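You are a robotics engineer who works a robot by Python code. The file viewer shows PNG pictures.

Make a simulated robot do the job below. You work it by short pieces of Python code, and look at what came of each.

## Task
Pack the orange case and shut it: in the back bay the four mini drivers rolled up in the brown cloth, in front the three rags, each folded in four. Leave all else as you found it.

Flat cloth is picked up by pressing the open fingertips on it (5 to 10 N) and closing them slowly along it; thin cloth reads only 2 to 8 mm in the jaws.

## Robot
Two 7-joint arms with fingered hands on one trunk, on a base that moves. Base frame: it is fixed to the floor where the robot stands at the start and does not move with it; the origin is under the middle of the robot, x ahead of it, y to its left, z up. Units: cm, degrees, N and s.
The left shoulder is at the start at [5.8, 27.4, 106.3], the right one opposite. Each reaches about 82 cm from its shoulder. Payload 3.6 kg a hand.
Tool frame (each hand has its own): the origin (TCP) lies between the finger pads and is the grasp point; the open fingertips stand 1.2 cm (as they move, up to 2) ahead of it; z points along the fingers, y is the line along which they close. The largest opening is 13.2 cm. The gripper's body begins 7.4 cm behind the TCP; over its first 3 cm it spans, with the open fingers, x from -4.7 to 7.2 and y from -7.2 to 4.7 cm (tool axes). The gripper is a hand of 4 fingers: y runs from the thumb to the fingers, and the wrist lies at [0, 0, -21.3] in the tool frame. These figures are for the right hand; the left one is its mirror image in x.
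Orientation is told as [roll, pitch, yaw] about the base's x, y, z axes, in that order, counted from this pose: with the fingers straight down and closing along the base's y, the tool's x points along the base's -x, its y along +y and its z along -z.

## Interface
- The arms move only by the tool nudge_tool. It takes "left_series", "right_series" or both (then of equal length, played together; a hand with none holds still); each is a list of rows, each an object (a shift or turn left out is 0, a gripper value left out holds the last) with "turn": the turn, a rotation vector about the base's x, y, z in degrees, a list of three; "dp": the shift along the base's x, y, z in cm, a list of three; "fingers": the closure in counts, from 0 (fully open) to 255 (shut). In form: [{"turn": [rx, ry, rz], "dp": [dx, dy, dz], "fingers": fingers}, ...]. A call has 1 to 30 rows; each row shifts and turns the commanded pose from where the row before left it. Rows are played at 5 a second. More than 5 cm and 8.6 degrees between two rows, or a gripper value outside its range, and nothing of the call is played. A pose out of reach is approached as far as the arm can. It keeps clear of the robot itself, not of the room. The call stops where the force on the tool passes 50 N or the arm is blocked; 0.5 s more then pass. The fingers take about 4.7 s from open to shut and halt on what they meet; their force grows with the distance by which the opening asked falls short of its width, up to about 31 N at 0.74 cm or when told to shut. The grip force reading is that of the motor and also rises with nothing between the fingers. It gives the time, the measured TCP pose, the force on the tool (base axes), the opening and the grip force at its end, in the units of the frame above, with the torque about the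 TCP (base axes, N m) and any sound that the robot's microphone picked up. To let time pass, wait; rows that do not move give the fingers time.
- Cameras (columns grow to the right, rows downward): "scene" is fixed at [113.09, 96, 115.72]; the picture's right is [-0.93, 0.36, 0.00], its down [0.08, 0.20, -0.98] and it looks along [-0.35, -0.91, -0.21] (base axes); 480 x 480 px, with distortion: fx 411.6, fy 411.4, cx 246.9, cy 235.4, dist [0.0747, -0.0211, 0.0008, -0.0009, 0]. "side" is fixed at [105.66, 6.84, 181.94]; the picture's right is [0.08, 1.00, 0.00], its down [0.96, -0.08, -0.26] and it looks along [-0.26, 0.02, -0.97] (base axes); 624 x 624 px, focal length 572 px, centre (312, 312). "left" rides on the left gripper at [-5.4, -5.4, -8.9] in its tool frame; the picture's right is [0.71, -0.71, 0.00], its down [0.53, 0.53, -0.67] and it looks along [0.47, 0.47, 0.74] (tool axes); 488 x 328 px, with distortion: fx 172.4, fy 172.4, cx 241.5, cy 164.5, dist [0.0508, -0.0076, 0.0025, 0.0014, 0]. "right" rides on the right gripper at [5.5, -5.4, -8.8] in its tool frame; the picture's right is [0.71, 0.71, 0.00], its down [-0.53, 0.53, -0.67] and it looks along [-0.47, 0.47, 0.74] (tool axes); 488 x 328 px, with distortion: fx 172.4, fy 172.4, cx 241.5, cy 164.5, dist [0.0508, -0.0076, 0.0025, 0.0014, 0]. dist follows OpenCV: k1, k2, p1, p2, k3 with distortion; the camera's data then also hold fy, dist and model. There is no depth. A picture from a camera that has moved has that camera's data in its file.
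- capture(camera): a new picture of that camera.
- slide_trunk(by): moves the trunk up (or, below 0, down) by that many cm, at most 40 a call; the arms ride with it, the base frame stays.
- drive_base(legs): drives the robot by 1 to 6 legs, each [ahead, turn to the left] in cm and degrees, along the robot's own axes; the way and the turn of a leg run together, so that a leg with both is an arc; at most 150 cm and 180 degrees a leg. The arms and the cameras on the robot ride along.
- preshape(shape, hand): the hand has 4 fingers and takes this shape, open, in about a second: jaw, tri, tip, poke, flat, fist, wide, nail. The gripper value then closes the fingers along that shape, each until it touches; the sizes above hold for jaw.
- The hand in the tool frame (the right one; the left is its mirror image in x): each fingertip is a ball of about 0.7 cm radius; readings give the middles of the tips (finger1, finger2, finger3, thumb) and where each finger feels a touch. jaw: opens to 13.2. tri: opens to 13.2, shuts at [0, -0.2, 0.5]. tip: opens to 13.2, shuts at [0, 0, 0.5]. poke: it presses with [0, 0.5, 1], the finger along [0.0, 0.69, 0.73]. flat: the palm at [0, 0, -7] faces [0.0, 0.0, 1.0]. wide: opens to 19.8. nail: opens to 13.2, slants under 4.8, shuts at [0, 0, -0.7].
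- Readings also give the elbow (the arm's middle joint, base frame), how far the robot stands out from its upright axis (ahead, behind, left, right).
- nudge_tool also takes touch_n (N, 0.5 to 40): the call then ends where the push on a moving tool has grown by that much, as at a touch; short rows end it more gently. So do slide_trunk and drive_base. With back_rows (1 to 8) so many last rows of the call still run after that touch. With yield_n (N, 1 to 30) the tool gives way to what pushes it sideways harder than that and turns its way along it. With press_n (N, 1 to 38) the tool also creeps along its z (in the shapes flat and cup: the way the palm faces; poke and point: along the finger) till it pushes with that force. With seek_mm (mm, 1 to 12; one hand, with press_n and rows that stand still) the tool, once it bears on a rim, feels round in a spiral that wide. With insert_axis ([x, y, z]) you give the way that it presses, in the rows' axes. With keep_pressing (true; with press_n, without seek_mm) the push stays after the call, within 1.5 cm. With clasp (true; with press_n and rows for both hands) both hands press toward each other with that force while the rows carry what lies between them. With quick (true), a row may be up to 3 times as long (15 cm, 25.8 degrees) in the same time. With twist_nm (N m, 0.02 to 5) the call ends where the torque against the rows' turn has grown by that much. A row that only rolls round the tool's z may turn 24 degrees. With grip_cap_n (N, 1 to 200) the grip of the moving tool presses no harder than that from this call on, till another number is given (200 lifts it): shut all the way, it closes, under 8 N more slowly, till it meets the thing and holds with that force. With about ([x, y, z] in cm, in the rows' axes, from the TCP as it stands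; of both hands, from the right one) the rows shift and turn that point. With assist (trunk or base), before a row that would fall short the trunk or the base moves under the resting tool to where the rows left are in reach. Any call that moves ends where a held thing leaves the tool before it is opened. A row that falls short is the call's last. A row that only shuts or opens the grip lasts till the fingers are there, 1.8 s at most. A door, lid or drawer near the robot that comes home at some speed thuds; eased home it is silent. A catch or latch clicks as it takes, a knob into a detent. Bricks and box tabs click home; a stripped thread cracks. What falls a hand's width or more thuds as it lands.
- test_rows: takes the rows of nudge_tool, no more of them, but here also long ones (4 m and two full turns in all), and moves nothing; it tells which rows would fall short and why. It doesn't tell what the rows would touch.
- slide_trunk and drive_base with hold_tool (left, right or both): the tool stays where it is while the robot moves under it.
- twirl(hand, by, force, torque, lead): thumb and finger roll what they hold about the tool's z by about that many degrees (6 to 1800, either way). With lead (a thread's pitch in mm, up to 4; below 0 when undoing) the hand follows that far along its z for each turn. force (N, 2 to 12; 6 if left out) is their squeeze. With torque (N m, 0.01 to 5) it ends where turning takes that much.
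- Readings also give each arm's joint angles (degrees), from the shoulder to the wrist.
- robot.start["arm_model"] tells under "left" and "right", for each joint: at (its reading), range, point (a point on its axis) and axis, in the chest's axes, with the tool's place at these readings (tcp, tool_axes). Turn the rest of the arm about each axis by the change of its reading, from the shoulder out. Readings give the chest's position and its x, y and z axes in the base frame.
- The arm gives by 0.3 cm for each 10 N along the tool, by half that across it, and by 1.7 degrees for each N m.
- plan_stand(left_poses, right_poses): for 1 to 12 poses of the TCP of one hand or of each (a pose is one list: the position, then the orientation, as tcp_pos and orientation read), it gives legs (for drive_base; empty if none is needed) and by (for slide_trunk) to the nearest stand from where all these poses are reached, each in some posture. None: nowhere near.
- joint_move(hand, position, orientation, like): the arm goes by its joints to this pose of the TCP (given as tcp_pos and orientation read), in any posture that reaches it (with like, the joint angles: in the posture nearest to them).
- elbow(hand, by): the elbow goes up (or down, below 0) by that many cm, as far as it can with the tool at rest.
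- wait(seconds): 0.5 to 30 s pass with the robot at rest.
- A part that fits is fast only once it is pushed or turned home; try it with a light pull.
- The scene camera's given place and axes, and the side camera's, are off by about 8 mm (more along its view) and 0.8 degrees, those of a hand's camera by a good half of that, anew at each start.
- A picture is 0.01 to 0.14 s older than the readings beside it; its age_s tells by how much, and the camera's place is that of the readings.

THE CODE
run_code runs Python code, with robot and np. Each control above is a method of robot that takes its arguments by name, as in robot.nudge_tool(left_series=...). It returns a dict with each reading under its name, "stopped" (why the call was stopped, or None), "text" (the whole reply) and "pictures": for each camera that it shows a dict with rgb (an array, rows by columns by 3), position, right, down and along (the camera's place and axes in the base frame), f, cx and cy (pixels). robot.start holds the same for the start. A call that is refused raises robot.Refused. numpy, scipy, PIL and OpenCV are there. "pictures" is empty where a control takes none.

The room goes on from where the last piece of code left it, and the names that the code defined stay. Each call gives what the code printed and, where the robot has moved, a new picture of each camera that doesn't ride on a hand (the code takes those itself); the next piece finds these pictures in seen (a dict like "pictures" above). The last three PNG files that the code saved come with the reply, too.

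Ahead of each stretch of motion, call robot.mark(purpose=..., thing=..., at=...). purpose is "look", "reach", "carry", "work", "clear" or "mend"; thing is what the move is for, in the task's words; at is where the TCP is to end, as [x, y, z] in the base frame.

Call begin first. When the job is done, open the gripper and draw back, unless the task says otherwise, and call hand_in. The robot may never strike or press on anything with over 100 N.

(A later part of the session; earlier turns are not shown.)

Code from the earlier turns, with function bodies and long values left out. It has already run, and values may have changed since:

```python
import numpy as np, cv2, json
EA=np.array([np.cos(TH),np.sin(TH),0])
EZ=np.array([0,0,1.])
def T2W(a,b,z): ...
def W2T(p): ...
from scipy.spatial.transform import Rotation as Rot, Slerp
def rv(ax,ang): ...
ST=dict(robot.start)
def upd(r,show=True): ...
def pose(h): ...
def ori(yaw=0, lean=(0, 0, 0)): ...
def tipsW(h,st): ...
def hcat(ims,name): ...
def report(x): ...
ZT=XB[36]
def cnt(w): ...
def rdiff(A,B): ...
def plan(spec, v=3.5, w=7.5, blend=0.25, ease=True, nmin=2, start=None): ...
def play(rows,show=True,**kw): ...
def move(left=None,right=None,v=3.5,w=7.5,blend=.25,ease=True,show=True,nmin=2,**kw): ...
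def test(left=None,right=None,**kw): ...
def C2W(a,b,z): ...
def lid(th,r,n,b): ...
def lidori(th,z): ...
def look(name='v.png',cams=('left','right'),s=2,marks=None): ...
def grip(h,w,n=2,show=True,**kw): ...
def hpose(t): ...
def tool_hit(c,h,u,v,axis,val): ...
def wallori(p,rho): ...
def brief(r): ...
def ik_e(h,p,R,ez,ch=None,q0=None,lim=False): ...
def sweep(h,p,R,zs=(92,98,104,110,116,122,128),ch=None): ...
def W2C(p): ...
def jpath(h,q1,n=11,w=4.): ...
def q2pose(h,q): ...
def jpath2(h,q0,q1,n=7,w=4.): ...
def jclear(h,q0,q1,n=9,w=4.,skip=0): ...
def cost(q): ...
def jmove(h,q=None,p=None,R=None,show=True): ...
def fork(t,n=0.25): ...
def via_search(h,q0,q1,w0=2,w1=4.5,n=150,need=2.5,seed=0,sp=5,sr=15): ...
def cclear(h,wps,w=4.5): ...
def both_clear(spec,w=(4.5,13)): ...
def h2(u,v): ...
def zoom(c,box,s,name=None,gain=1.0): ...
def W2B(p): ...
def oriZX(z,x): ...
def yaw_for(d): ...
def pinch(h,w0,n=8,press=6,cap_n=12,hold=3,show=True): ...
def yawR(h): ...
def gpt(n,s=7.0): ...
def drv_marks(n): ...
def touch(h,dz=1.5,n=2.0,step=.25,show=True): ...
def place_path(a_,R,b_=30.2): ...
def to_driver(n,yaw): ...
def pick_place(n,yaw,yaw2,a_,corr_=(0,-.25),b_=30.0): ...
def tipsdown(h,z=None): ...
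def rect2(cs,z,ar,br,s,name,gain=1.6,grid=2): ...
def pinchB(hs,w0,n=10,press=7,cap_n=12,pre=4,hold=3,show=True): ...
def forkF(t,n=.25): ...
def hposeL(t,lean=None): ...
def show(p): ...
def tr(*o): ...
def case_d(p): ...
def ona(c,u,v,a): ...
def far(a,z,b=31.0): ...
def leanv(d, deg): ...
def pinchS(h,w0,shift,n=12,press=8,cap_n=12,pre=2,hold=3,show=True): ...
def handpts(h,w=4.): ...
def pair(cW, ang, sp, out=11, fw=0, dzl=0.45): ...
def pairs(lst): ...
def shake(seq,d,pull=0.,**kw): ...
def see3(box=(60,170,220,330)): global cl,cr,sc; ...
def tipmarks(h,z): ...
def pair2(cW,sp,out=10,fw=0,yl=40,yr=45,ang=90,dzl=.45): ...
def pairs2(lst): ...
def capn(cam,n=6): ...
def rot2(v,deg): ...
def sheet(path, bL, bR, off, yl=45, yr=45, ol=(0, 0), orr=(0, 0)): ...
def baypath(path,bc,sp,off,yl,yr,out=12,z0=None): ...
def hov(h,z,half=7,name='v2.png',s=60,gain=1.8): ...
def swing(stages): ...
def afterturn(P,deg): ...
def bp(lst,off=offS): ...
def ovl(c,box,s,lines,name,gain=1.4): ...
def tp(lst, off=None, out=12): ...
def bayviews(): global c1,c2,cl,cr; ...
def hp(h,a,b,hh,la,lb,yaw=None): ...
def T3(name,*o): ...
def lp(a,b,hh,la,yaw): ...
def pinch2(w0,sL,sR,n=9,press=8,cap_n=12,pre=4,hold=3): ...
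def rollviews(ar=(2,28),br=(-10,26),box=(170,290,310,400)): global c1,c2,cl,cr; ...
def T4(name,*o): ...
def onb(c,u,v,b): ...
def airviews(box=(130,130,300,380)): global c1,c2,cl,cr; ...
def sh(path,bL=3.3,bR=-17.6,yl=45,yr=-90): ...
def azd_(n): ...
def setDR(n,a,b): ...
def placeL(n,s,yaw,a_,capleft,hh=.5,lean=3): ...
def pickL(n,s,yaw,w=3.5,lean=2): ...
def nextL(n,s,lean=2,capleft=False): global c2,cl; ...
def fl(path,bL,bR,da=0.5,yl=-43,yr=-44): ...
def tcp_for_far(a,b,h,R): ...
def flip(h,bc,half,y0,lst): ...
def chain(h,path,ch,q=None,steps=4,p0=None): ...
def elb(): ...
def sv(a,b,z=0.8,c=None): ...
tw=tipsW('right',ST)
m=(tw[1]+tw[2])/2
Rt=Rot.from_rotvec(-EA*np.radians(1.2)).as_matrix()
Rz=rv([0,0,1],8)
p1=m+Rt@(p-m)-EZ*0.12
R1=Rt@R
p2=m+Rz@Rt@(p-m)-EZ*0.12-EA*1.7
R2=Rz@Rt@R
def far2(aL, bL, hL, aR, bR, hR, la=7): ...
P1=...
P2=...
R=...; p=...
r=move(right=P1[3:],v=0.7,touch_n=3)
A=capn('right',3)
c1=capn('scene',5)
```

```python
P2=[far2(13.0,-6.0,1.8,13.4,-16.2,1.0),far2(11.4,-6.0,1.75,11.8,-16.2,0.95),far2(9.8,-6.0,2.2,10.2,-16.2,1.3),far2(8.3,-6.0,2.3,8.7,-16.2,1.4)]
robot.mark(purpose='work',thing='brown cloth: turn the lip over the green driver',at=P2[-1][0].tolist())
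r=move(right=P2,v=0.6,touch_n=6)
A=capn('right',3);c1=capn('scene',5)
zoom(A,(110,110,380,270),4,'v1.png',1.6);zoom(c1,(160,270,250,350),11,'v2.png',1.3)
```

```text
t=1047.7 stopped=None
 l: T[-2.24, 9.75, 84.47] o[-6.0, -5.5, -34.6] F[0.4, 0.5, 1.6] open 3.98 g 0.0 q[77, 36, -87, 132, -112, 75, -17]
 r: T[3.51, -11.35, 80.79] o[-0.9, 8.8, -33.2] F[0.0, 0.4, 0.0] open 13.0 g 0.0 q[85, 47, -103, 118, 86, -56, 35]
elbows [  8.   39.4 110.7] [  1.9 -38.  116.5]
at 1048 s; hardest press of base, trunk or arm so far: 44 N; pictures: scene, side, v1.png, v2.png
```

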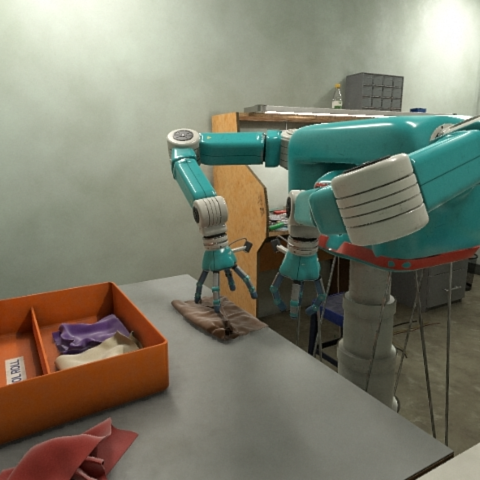

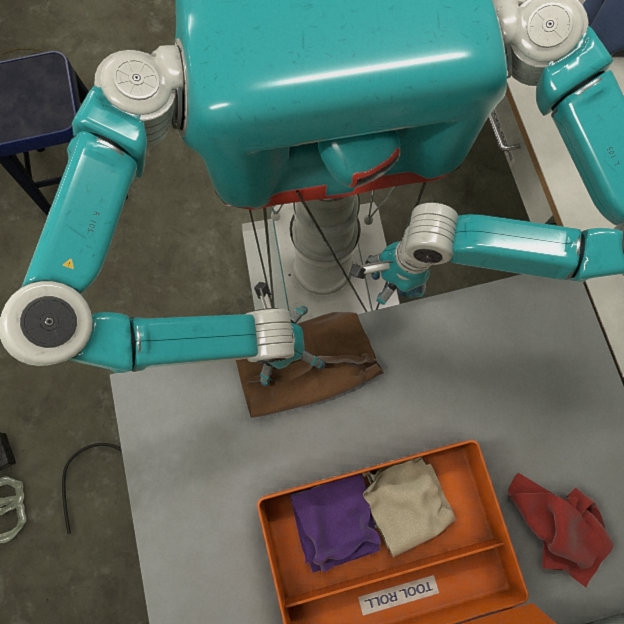

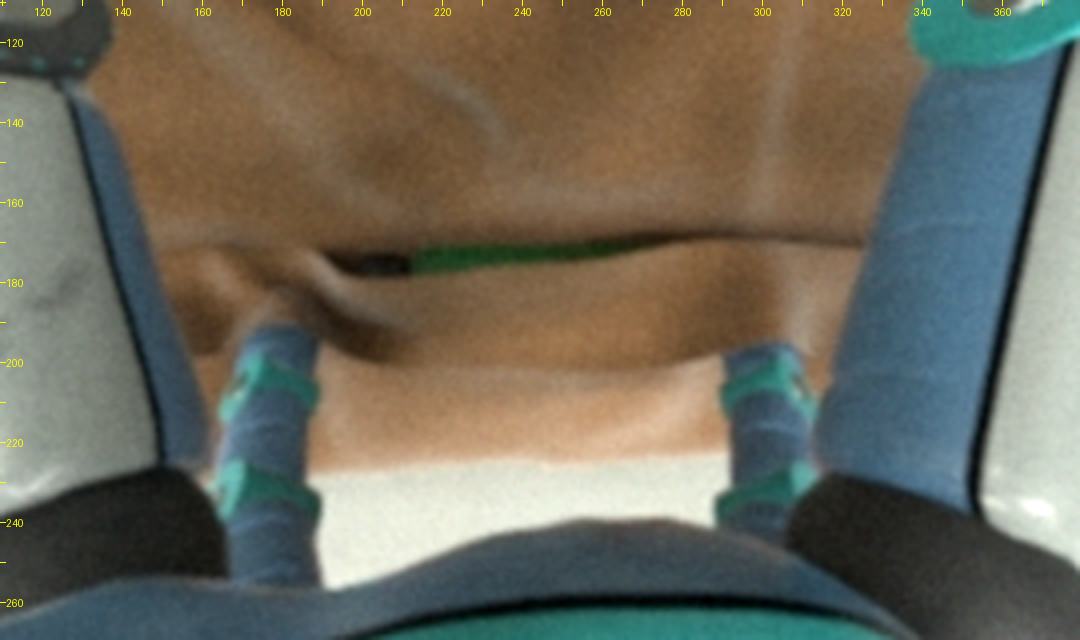

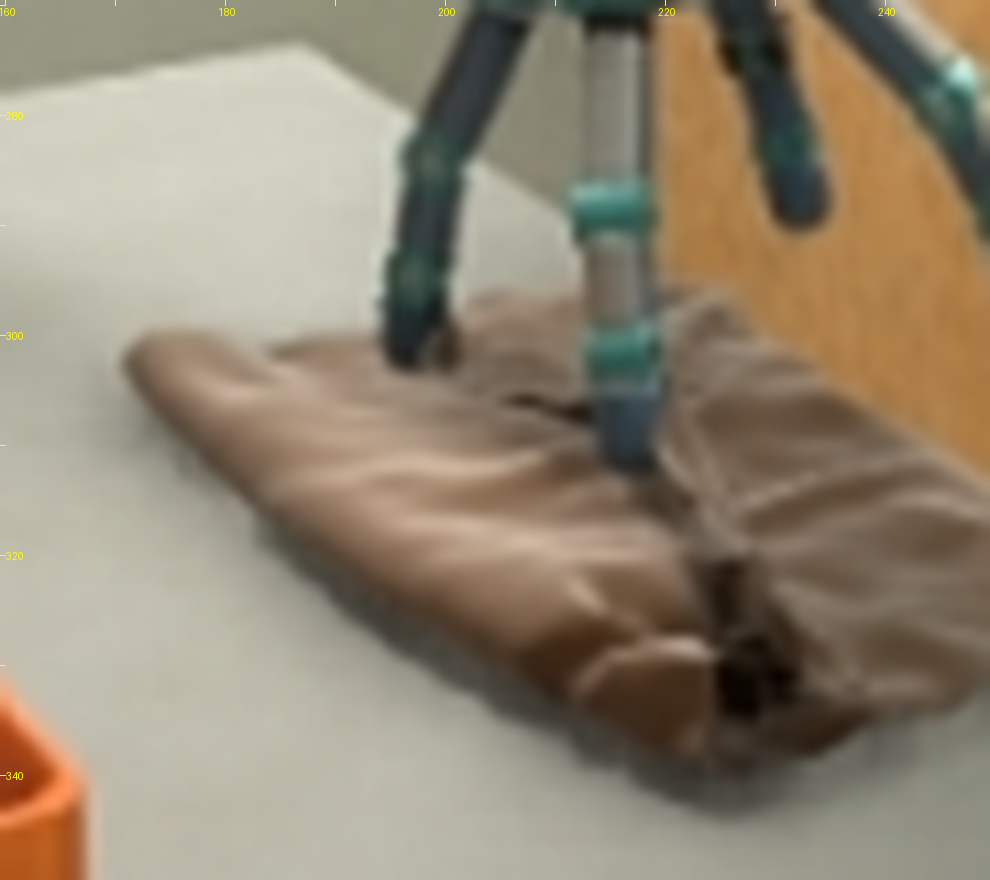

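```python
P3=[far2(7.4,-6.0,1.9,7.8,-16.2,1.1),far2(6.6,-6.0,1.0,7.0,-16.2,0.85),far2(4.6,-6.0,0.85,5.0,-16.2,0.8)]
r=move(right=P3,v=0.6,touch_n=6)
A=capn('right',3);c1=capn('scene',5);c2=capn('side',5)
zoom(A,(110,110,380,270),4,'v1.png',1.6);zoom(c1,(165,270,275,350),9,'v2.png',1.3);rect2([c2],ZT+1,(-3,18),(-24,8),34,'v3.png',1.6)
```

```text
t=1049.2 stopped=stopped in row 5 (right hand): the force on the tool changed by as much as was asked; the commanded pose now lies on the row's line, as far along as the tool got
 l: T[-2.27, 9.77, 84.47] o[-6.0, -5.5, -34.6] F[0.4, 0.6, 1.7] open 3.98 g 0.0 q[77, 36, -87, 132, -112, 75, -17]
 r: T[2.41, -11.37, 80.54] o[-1.8, 7.4, -33.2] F[-0.4, 0.6, 1.5] open 12.97 g 0.0 q[86, 46, -104, 120, 83, -58, 38]
  stopped in row 5 (right hand): the force on the tool changed by as much as was asked; the commanded pose now lies on the row's line, as far along as the tool got
elbows [  8.   39.4 110.7] [  2.1 -37.6 116.4]
at 1049 s; hardest press of base, trunk or arm so far: 44 N; pictures: scene, side, v1.png, v2.png, v3.png
```

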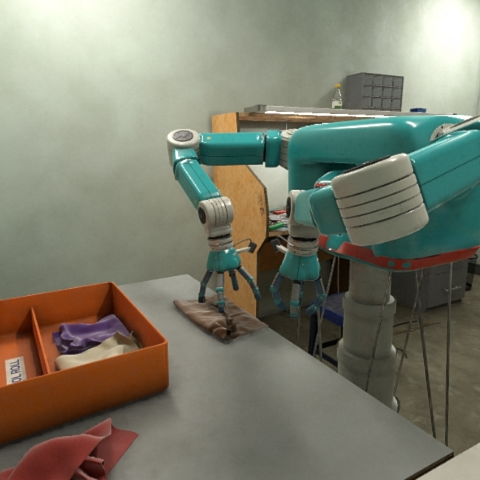

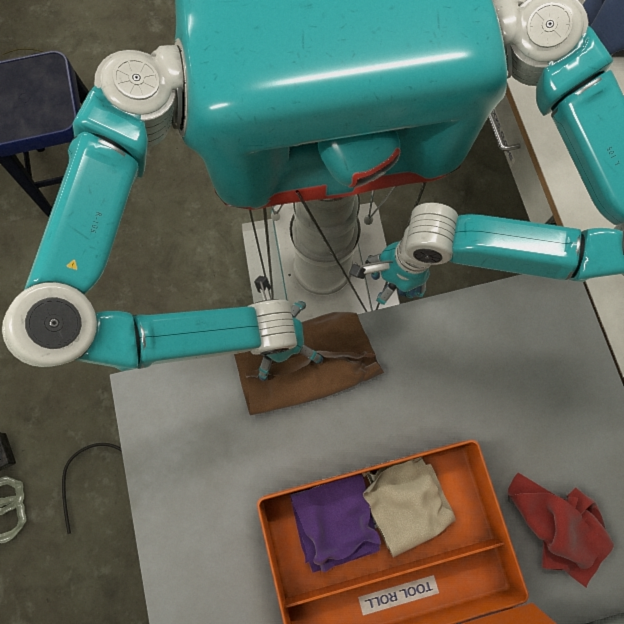

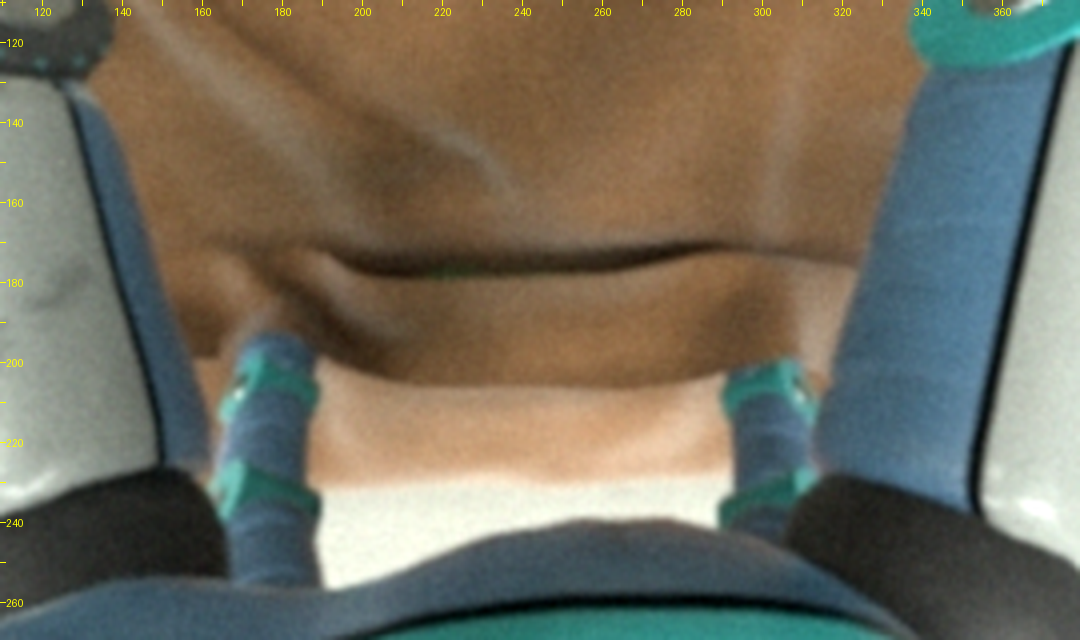

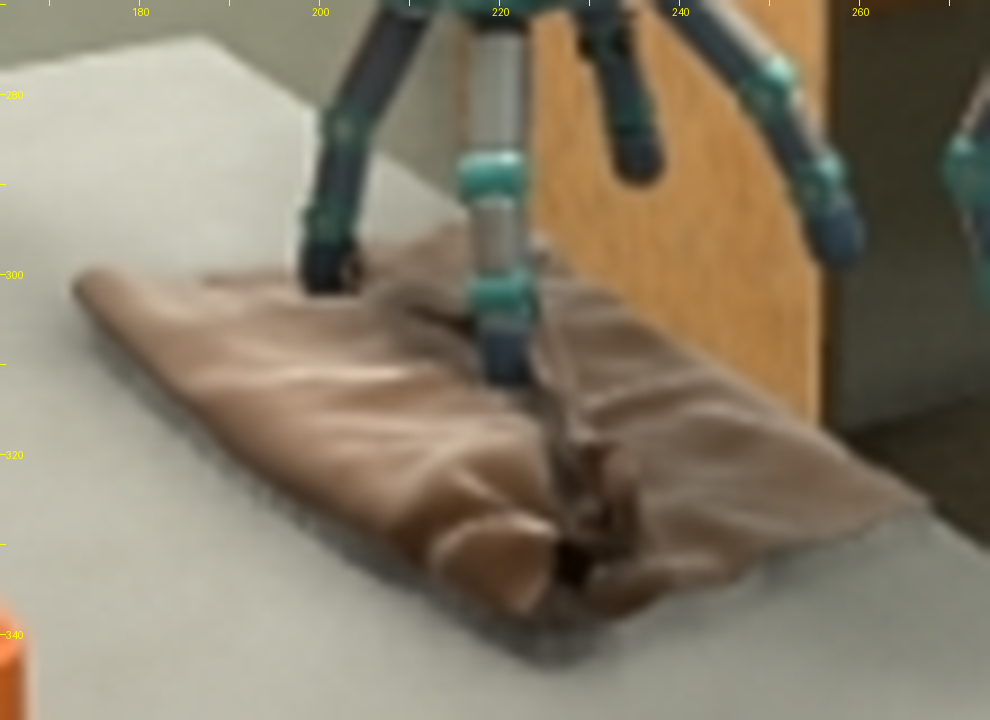

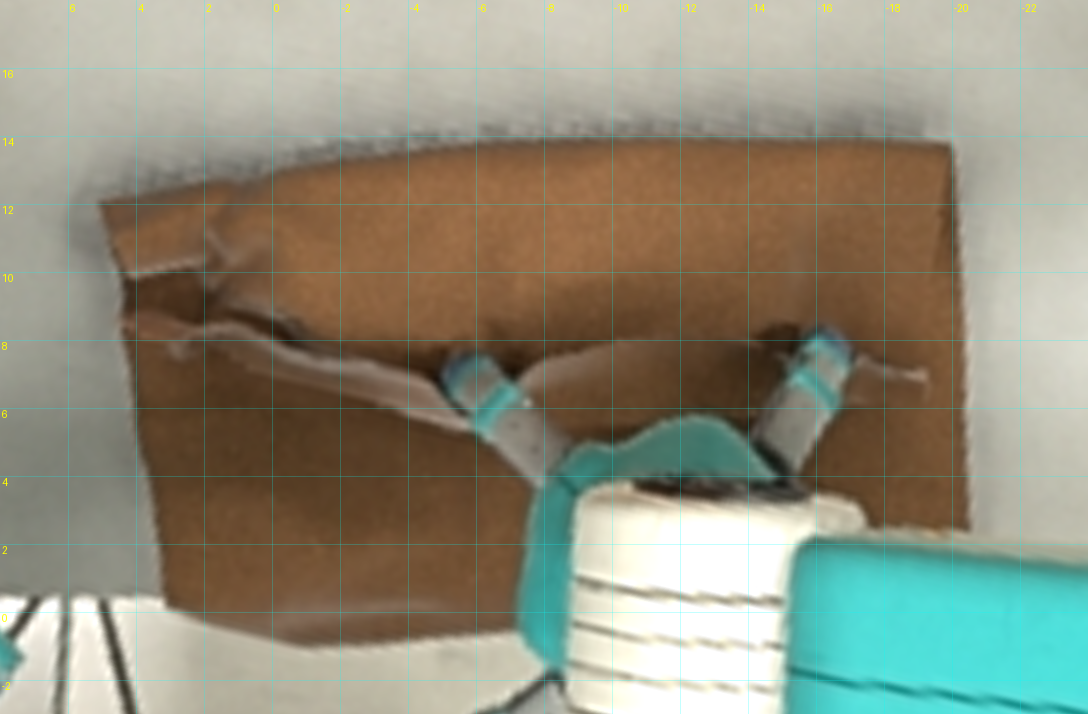

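```python
print([ (W2T(q)-[0,0,ZT]).round(2) for q in tipsW('right',ST)])
P3=[far2(7.1,-6.2,2.8,7.6,-16.4,1.9),far2(5.6,-6.6,3.0,6.2,-16.8,2.0),far2(4.3,-6.8,2.3,4.9,-17.0,1.5),far2(3.5,-6.8,1.1,4.1,-17.0,0.95)]
r=move(right=P3,v=0.7,touch_n=6)
A=capn('right',3);c1=capn('scene',5);c2=capn('side',5)
zoom(A,(110,110,380,270),4,'v1.png',1.6);zoom(c1,(165,270,275,350),9,'v2.png',1.3);rect2([c2],ZT+1,(-3,18),(-24,8),34,'v3.png',1.6)
```

```text
[array([-2.8 , -6.69,  3.16]), array([ 7.2 , -6.02,  1.95]), array([  7.65, -16.21,   1.3 ]), array([ -2.53, -16.72,   2.33])]
t=1052.0 stopped=None
 l: T[-2.25, 9.75, 84.48] o[-6.0, -5.5, -34.6] F[0.4, 0.5, 1.7] open 3.98 g 0.1 q[77, 36, -87, 132, -112, 75, -17]
 r: T[-1.05, -12.32, 79.89] o[-4.0, 5.7, -32.5] F[-0.1, 0.4, 0.0] open 12.97 g 0.1 q[85, 46, -106, 126, 78, -60, 46]
elbows [  8.   39.4 110.7] [  2.1 -37.6 115.8]
at 1052 s; hardest press of base, trunk or arm so far: 44 N; pictures: scene, side, v1.png, v2.png, v3.png
```

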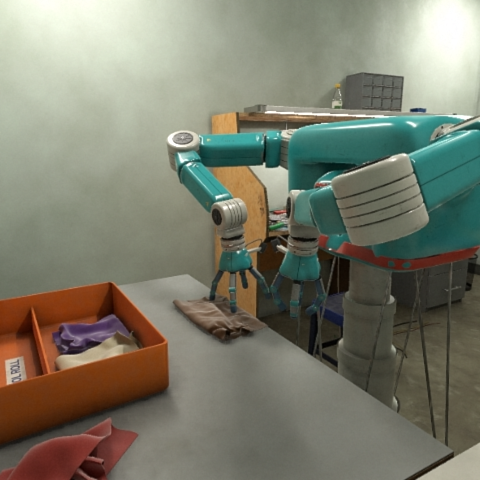

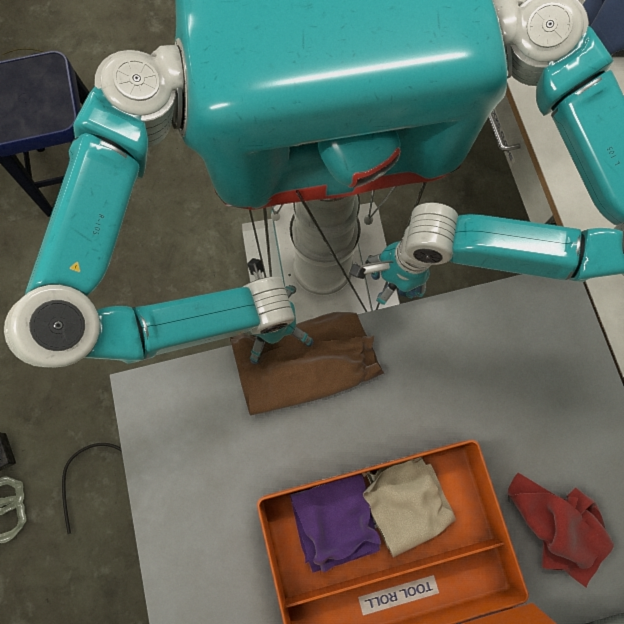

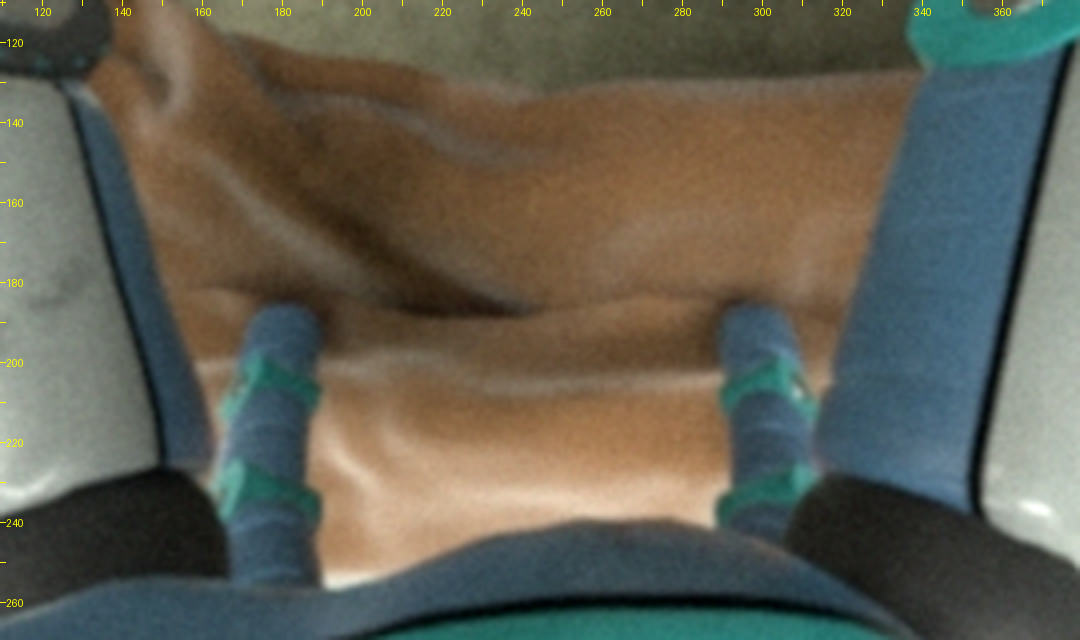

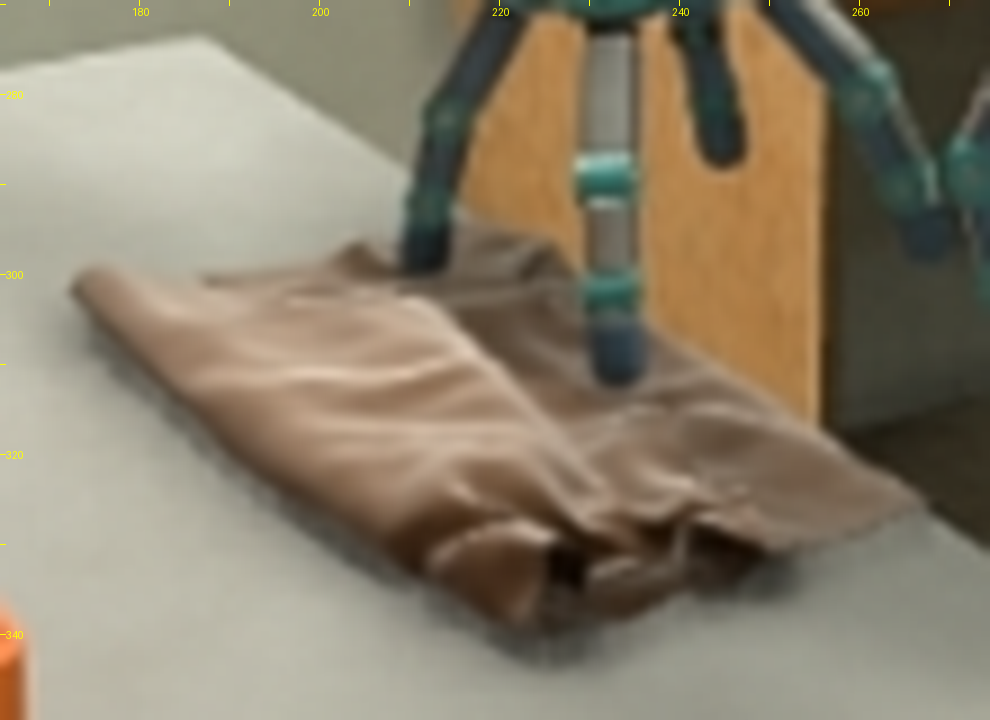

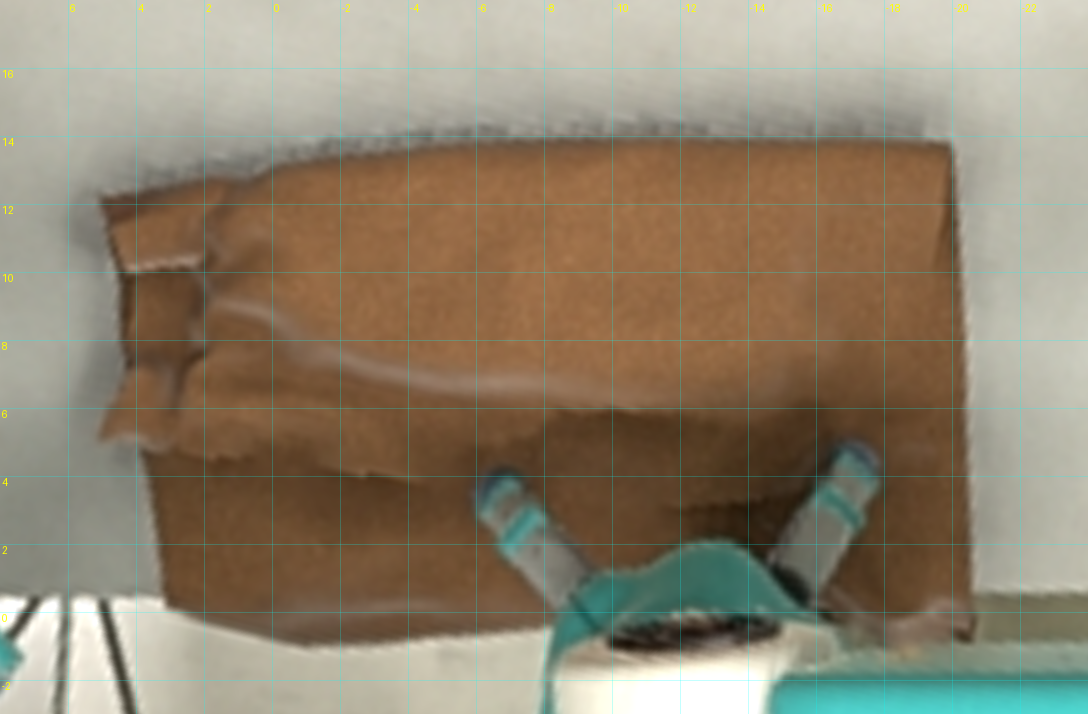

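```python
def far2w(a,b,h,w,la=9,yaw=-44,lb=0):
    R=ori(yaw,leanv((la,lb+1e-6),np.hypot(la,lb)));y=w/2+.66
    m=(np.array([[0,y,0.47],[-y,0,0.5]])@R.T).mean(0)
    return (T2W(a,b,ZT+h)-m,R,w)
P=[far2w(4.6,-11.5,3.4,6.5),far2w(7.3,-10,3.4,6.5),far2w(7.4,-10,2.7,6.5)]
P=[(far2(3.9,-6.8,2.9,4.5,-17,2.8)+(None,))]+P[1:]
P[0]=(P[0][0],P[0][1],6.5)
test(right=P)
robot.mark(purpose='work',thing='brown cloth: roll the bundle tight',at=(P[-1][0]+EA*6).tolist())
r=move(right=[(P[0][0],P[0][1])],v=2)
r=move(right=P[1:],v=0.55)
r=touch('right',dz=1.2,n=2.5,step=.2)
print([ (W2T(q)-[0,0,ZT]).round(2) for q in tipsW('right',ST)])
A=capn('right',3);c1=capn('scene',5)
zoom(A,(110,80,380,240),4,'v1.png',1.6);zoom(c1,(165,270,275,350),9,'v2.png',1.3)
```

```text
5 rows: every row is in reach
right fingertips at the last pose, as now bent (base frame): [[79.4, 9.4, 81.8], [89.2, 11.2, 80.2], [91.0, 1.2, 80.2], [81.1, -0.6, 81.8]]
t=1053.0 stopped=None
 l: T[-2.24, 9.75, 84.47] o[-6.0, -5.5, -34.6] F[0.4, 0.6, 1.7] open 3.98 g 0.1 q[77, 36, -87, 132, -112, 75, -17]
 r: T[-0.8, -12.25, 81.82] o[-3.9, 5.7, -32.5] F[-0.2, 0.4, -0.2] open 12.97 g 0.0 q[87, 47, -104, 127, 81, -61, 45]
elbows [  8.   39.4 110.7] [  1.9 -37.9 117.1]
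t=1056.3 stopped=None
 l: T[-2.25, 9.74, 84.47] o[-6.0, -5.5, -34.6] F[0.7, 0.4, 1.6] open 3.98 g 0.1 q[77, 36, -87, 132, -112, 75, -17]
 r: T[4.73, -10.03, 81.47] o[-6.4, 6.3, -35.1] F[0.0, 0.3, -0.1] open 6.49 g 0.1 q[88, 41, -102, 112, 92, -63, 35]
elbows [  8.   39.3 110.7] [  3.4 -34.9 116.8]
t=1057.7 stopped=stopped in row 5 (right hand): the force on the tool changed by as much as was asked; the commanded pose now lies on the row's line, as far along as the tool got
 l: T[-2.25, 9.75, 84.47] o[-6.0, -5.5, -34.6] F[0.8, 0.5, 1.5] open 3.98 g 0.1 q[77, 36, -87, 132, -112, 75, -17]
 r: T[4.76, -10.03, 80.93] o[-6.3, 6.2, -35.1] F[-0.1, 0.0, 1.2] open 6.51 g 0.1 q[87, 41, -102, 111, 91, -62, 35]
  stopped in row 5 (right hand): the force on the tool changed by as much as was asked; the commanded pose now lies on the row's line, as far along as the tool got
elbows [  8.   39.4 110.7] [  3.5 -34.7 116.4]
[array([ 1.93, -7.29,  2.97]), array([ 7.39, -7.25,  2.14]), array([  7.43, -12.73,   2.17]), array([  1.88, -12.91,   3.01])]
at 1058 s; hardest press of base, trunk or arm so far: 44 N; pictures: scene, side, v1.png, v2.png
```

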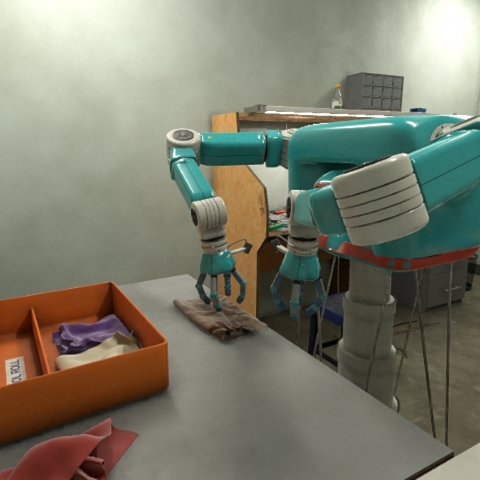

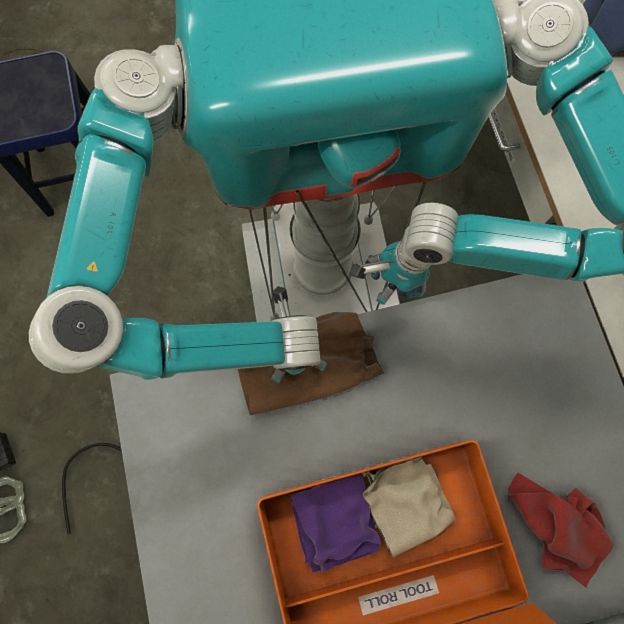

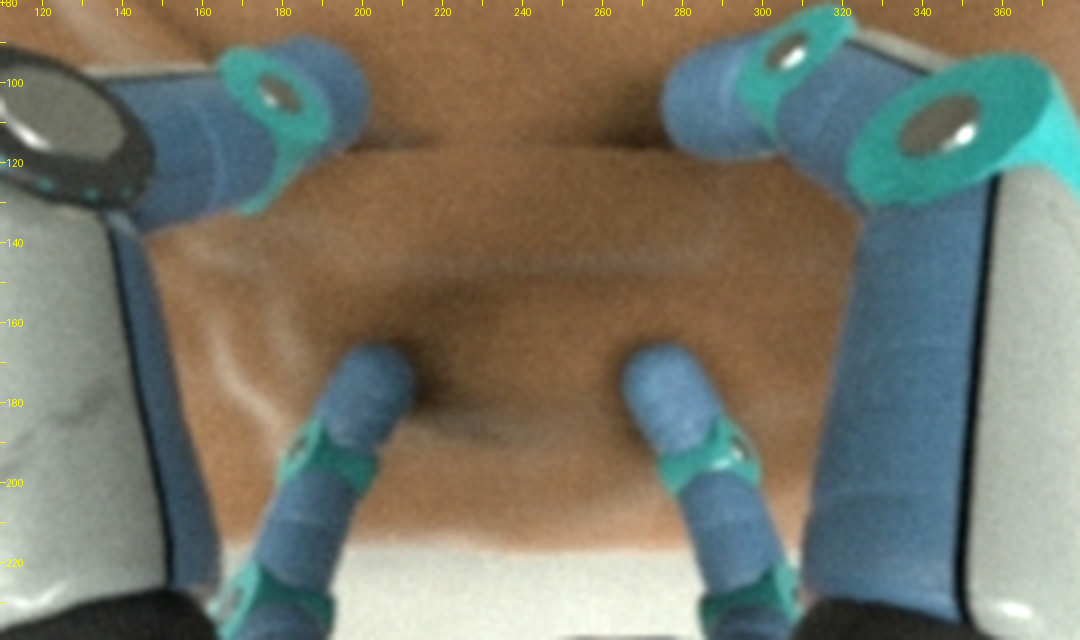

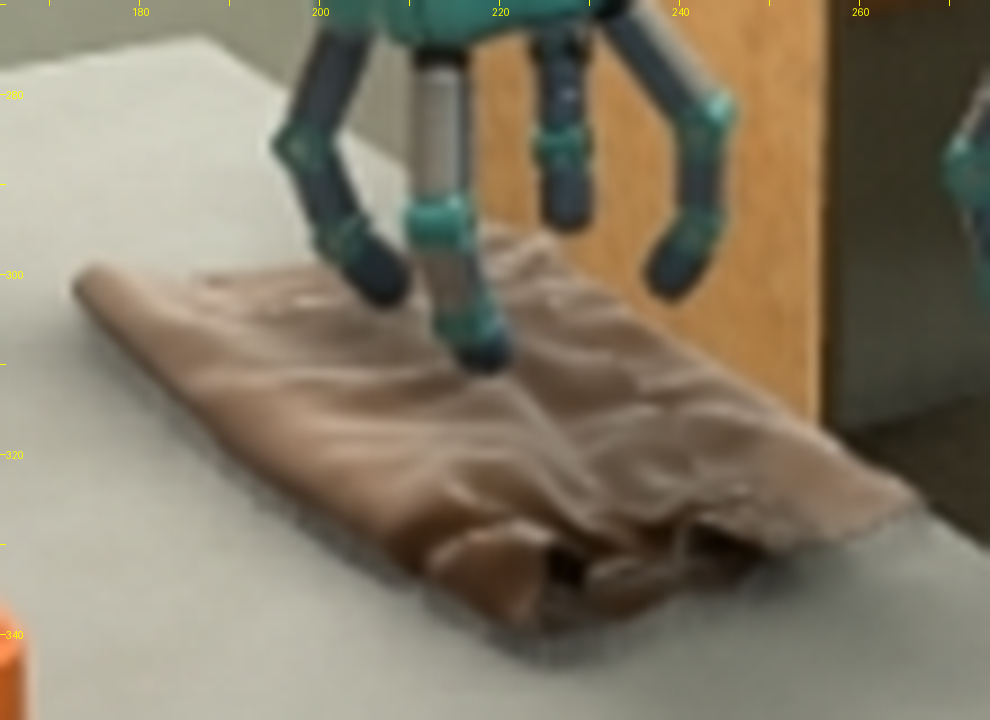

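```python
r=upd(robot.nudge_tool(right_series=[{'dp':(EA*0.35).tolist()}]*10,press_n=2.5))
print([ (W2T(q)-[0,0,ZT]).round(2) for q in tipsW('right',ST)])
def v3():
    global A,c1,c2
    A=capn('right',3);c1=capn('scene',5);c2=capn('side',5)
    zoom(A,(110,60,380,240),4,'v1.png',1.6);zoom(c1,(155,270,275,355),9,'v2.png',1.3);rect2([c2],ZT+1,(-3,23),(-24,8),34,'v3.png',1.6)
v3()
```

```text
t=1060.2 stopped=None
 l: T[-2.25, 9.75, 84.48] o[-6.0, -5.5, -34.6] F[0.6, 0.4, 1.6] open 3.98 g 0.0 q[77, 36, -87, 132, -112, 75, -17]
 r: T[8.19, -10.04, 80.5] o[-6.3, 6.3, -35.0] F[-0.8, 0.4, 1.0] open 6.51 g 0.1 q[86, 39, -101, 103, 94, -64, 28]
elbows [  8.   39.4 110.7] [  3.7 -34.1 115.7]
[array([ 5.36, -7.3 ,  2.55]), array([10.69, -7.36,  1.79]), array([ 10.87, -12.74,   1.73]), array([  5.32, -12.93,   2.58])]
at 1060 s; hardest press of base, trunk or arm so far: 44 N; pictures: scene, side, v1.png, v2.png, v3.png
```

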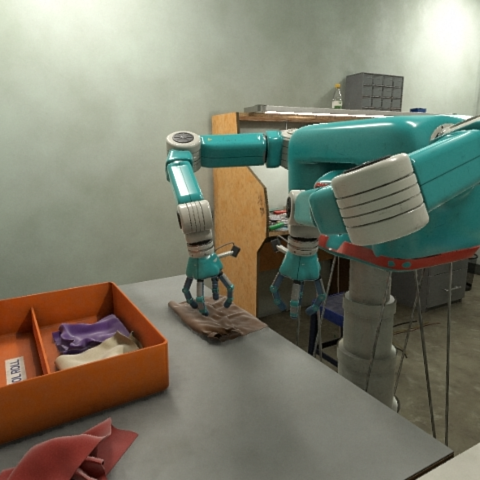

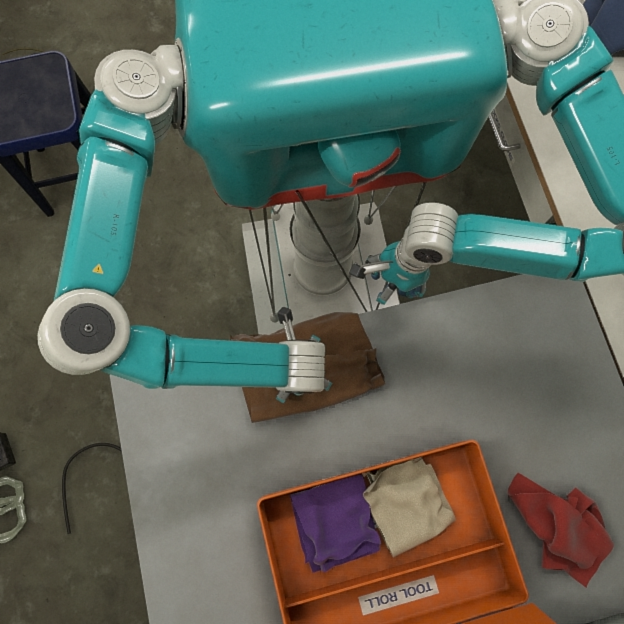

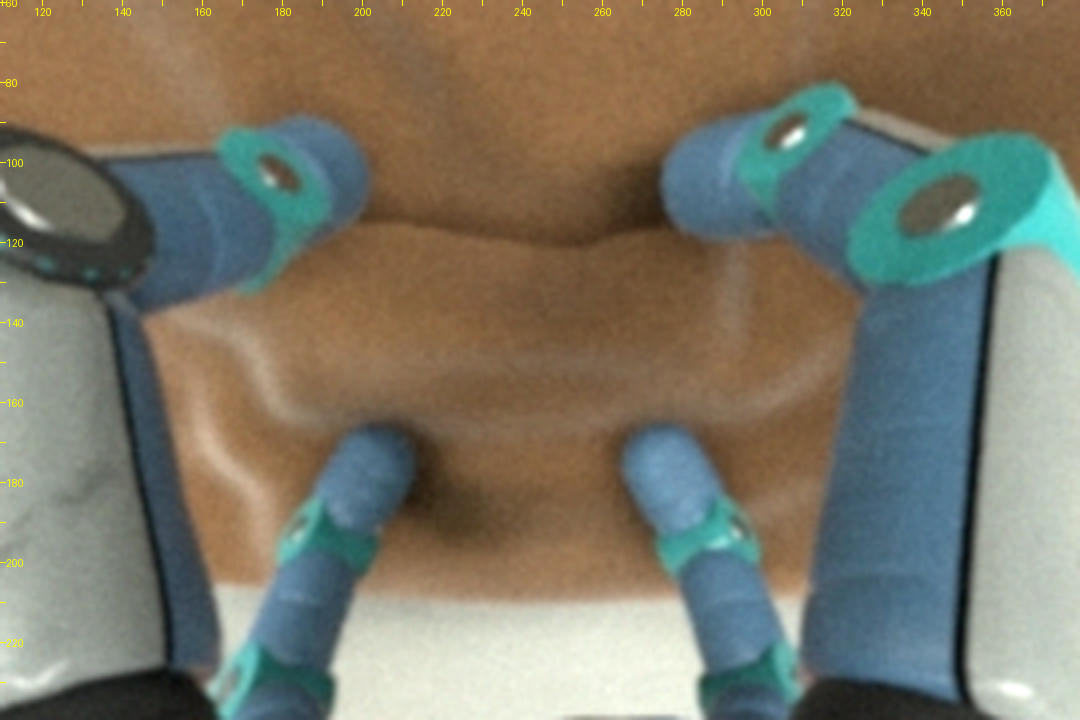

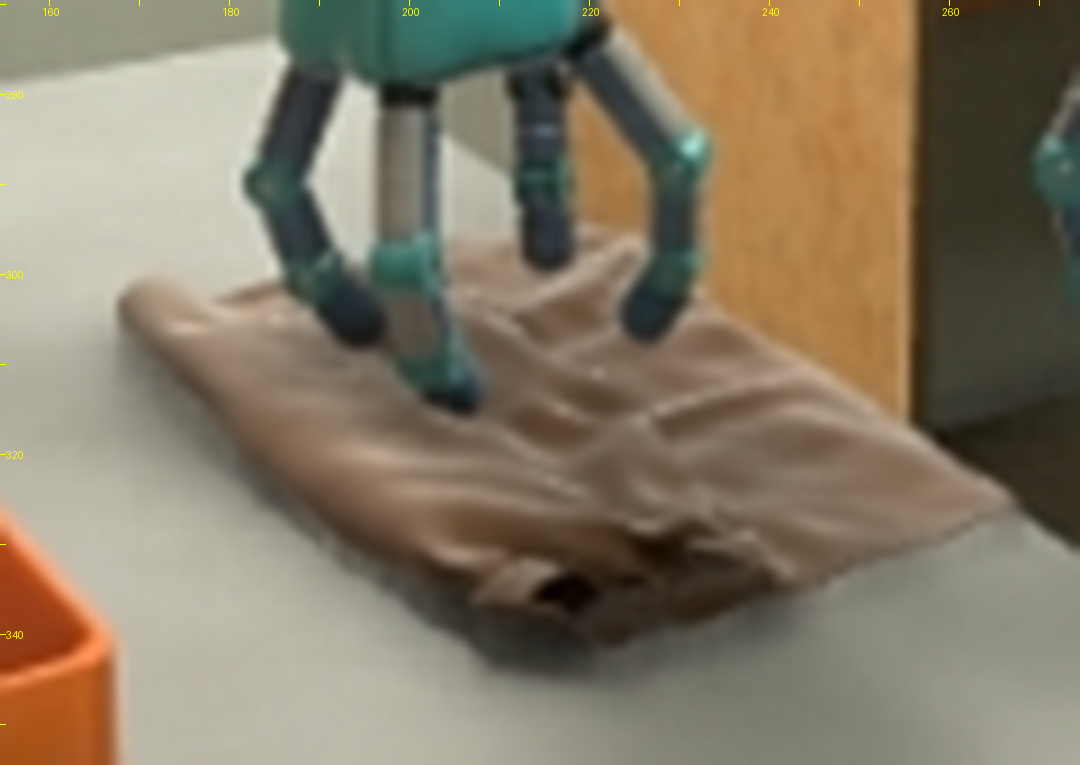

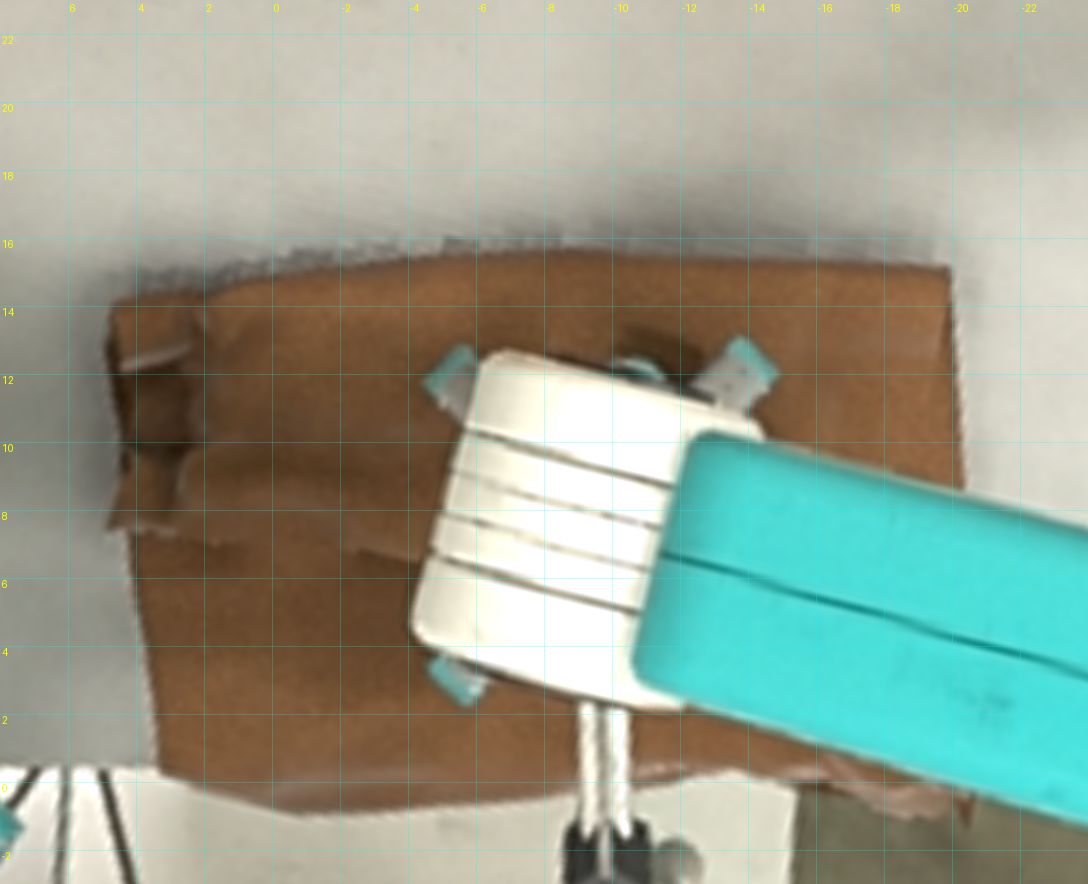

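```python
P=[far2w(10.3,-9.8,2.9,7.0,la=11),far2w(8.0,-9.5,3.1,8,la=11),far2w(6.0,-9.5,2.3,8,la=11),far2w(5.8,-9.5,0.95,8,la=11)]
robot.mark(purpose='work',thing='brown cloth: push the bundle compact and slide it back from the table edge',at=(P[-1][0]+EA*6.5).tolist())
r=move(right=P,v=0.9)
P=[far2w(8.4,-9.5,0.95,8,la=11)]
r=move(right=P,v=0.45,touch_n=4)
print([ (W2T(q)-[0,0,ZT]).round(2) for q in tipsW('right',ST)])
v3()
```

```text
t=1062.9 stopped=None
 l: T[-2.24, 9.75, 84.47] o[-6.0, -5.5, -34.6] F[0.6, 0.4, 1.5] open 3.98 g 0.1 q[77, 36, -87, 132, -112, 75, -17]
 r: T[2.69, -9.52, 79.81] o[-7.8, 7.9, -35.2] F[-0.1, 0.2, 0.0] open 7.96 g 0.1 q[85, 40, -102, 113, 90, -63, 37]
elbows [  8.   39.4 110.7] [  3.5 -34.6 115. ]
t=1064.8 stopped=None
 l: T[-2.25, 9.74, 84.48] o[-6.0, -5.5, -34.6] F[0.7, 0.3, 1.6] open 3.98 g 0.0 q[77, 36, -87, 132, -112, 75, -17]
 r: T[5.24, -9.55, 79.94] o[-7.9, 7.9, -35.7] F[-0.3, 0.1, -0.1] open 7.96 g 0.0 q[86, 39, -102, 107, 94, -63, 32]
elbows [  8.   39.4 110.7] [  3.7 -34.1 115.2]
[array([ 1.92, -6.34,  2.23]), array([ 8.25, -6.28,  1.05]), array([  8.36, -12.73,   0.99]), array([  1.94, -12.91,   2.25])]
at 1065 s; hardest press of base, trunk or arm so far: 44 N; pictures: scene, side, v1.png, v2.png, v3.png
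```

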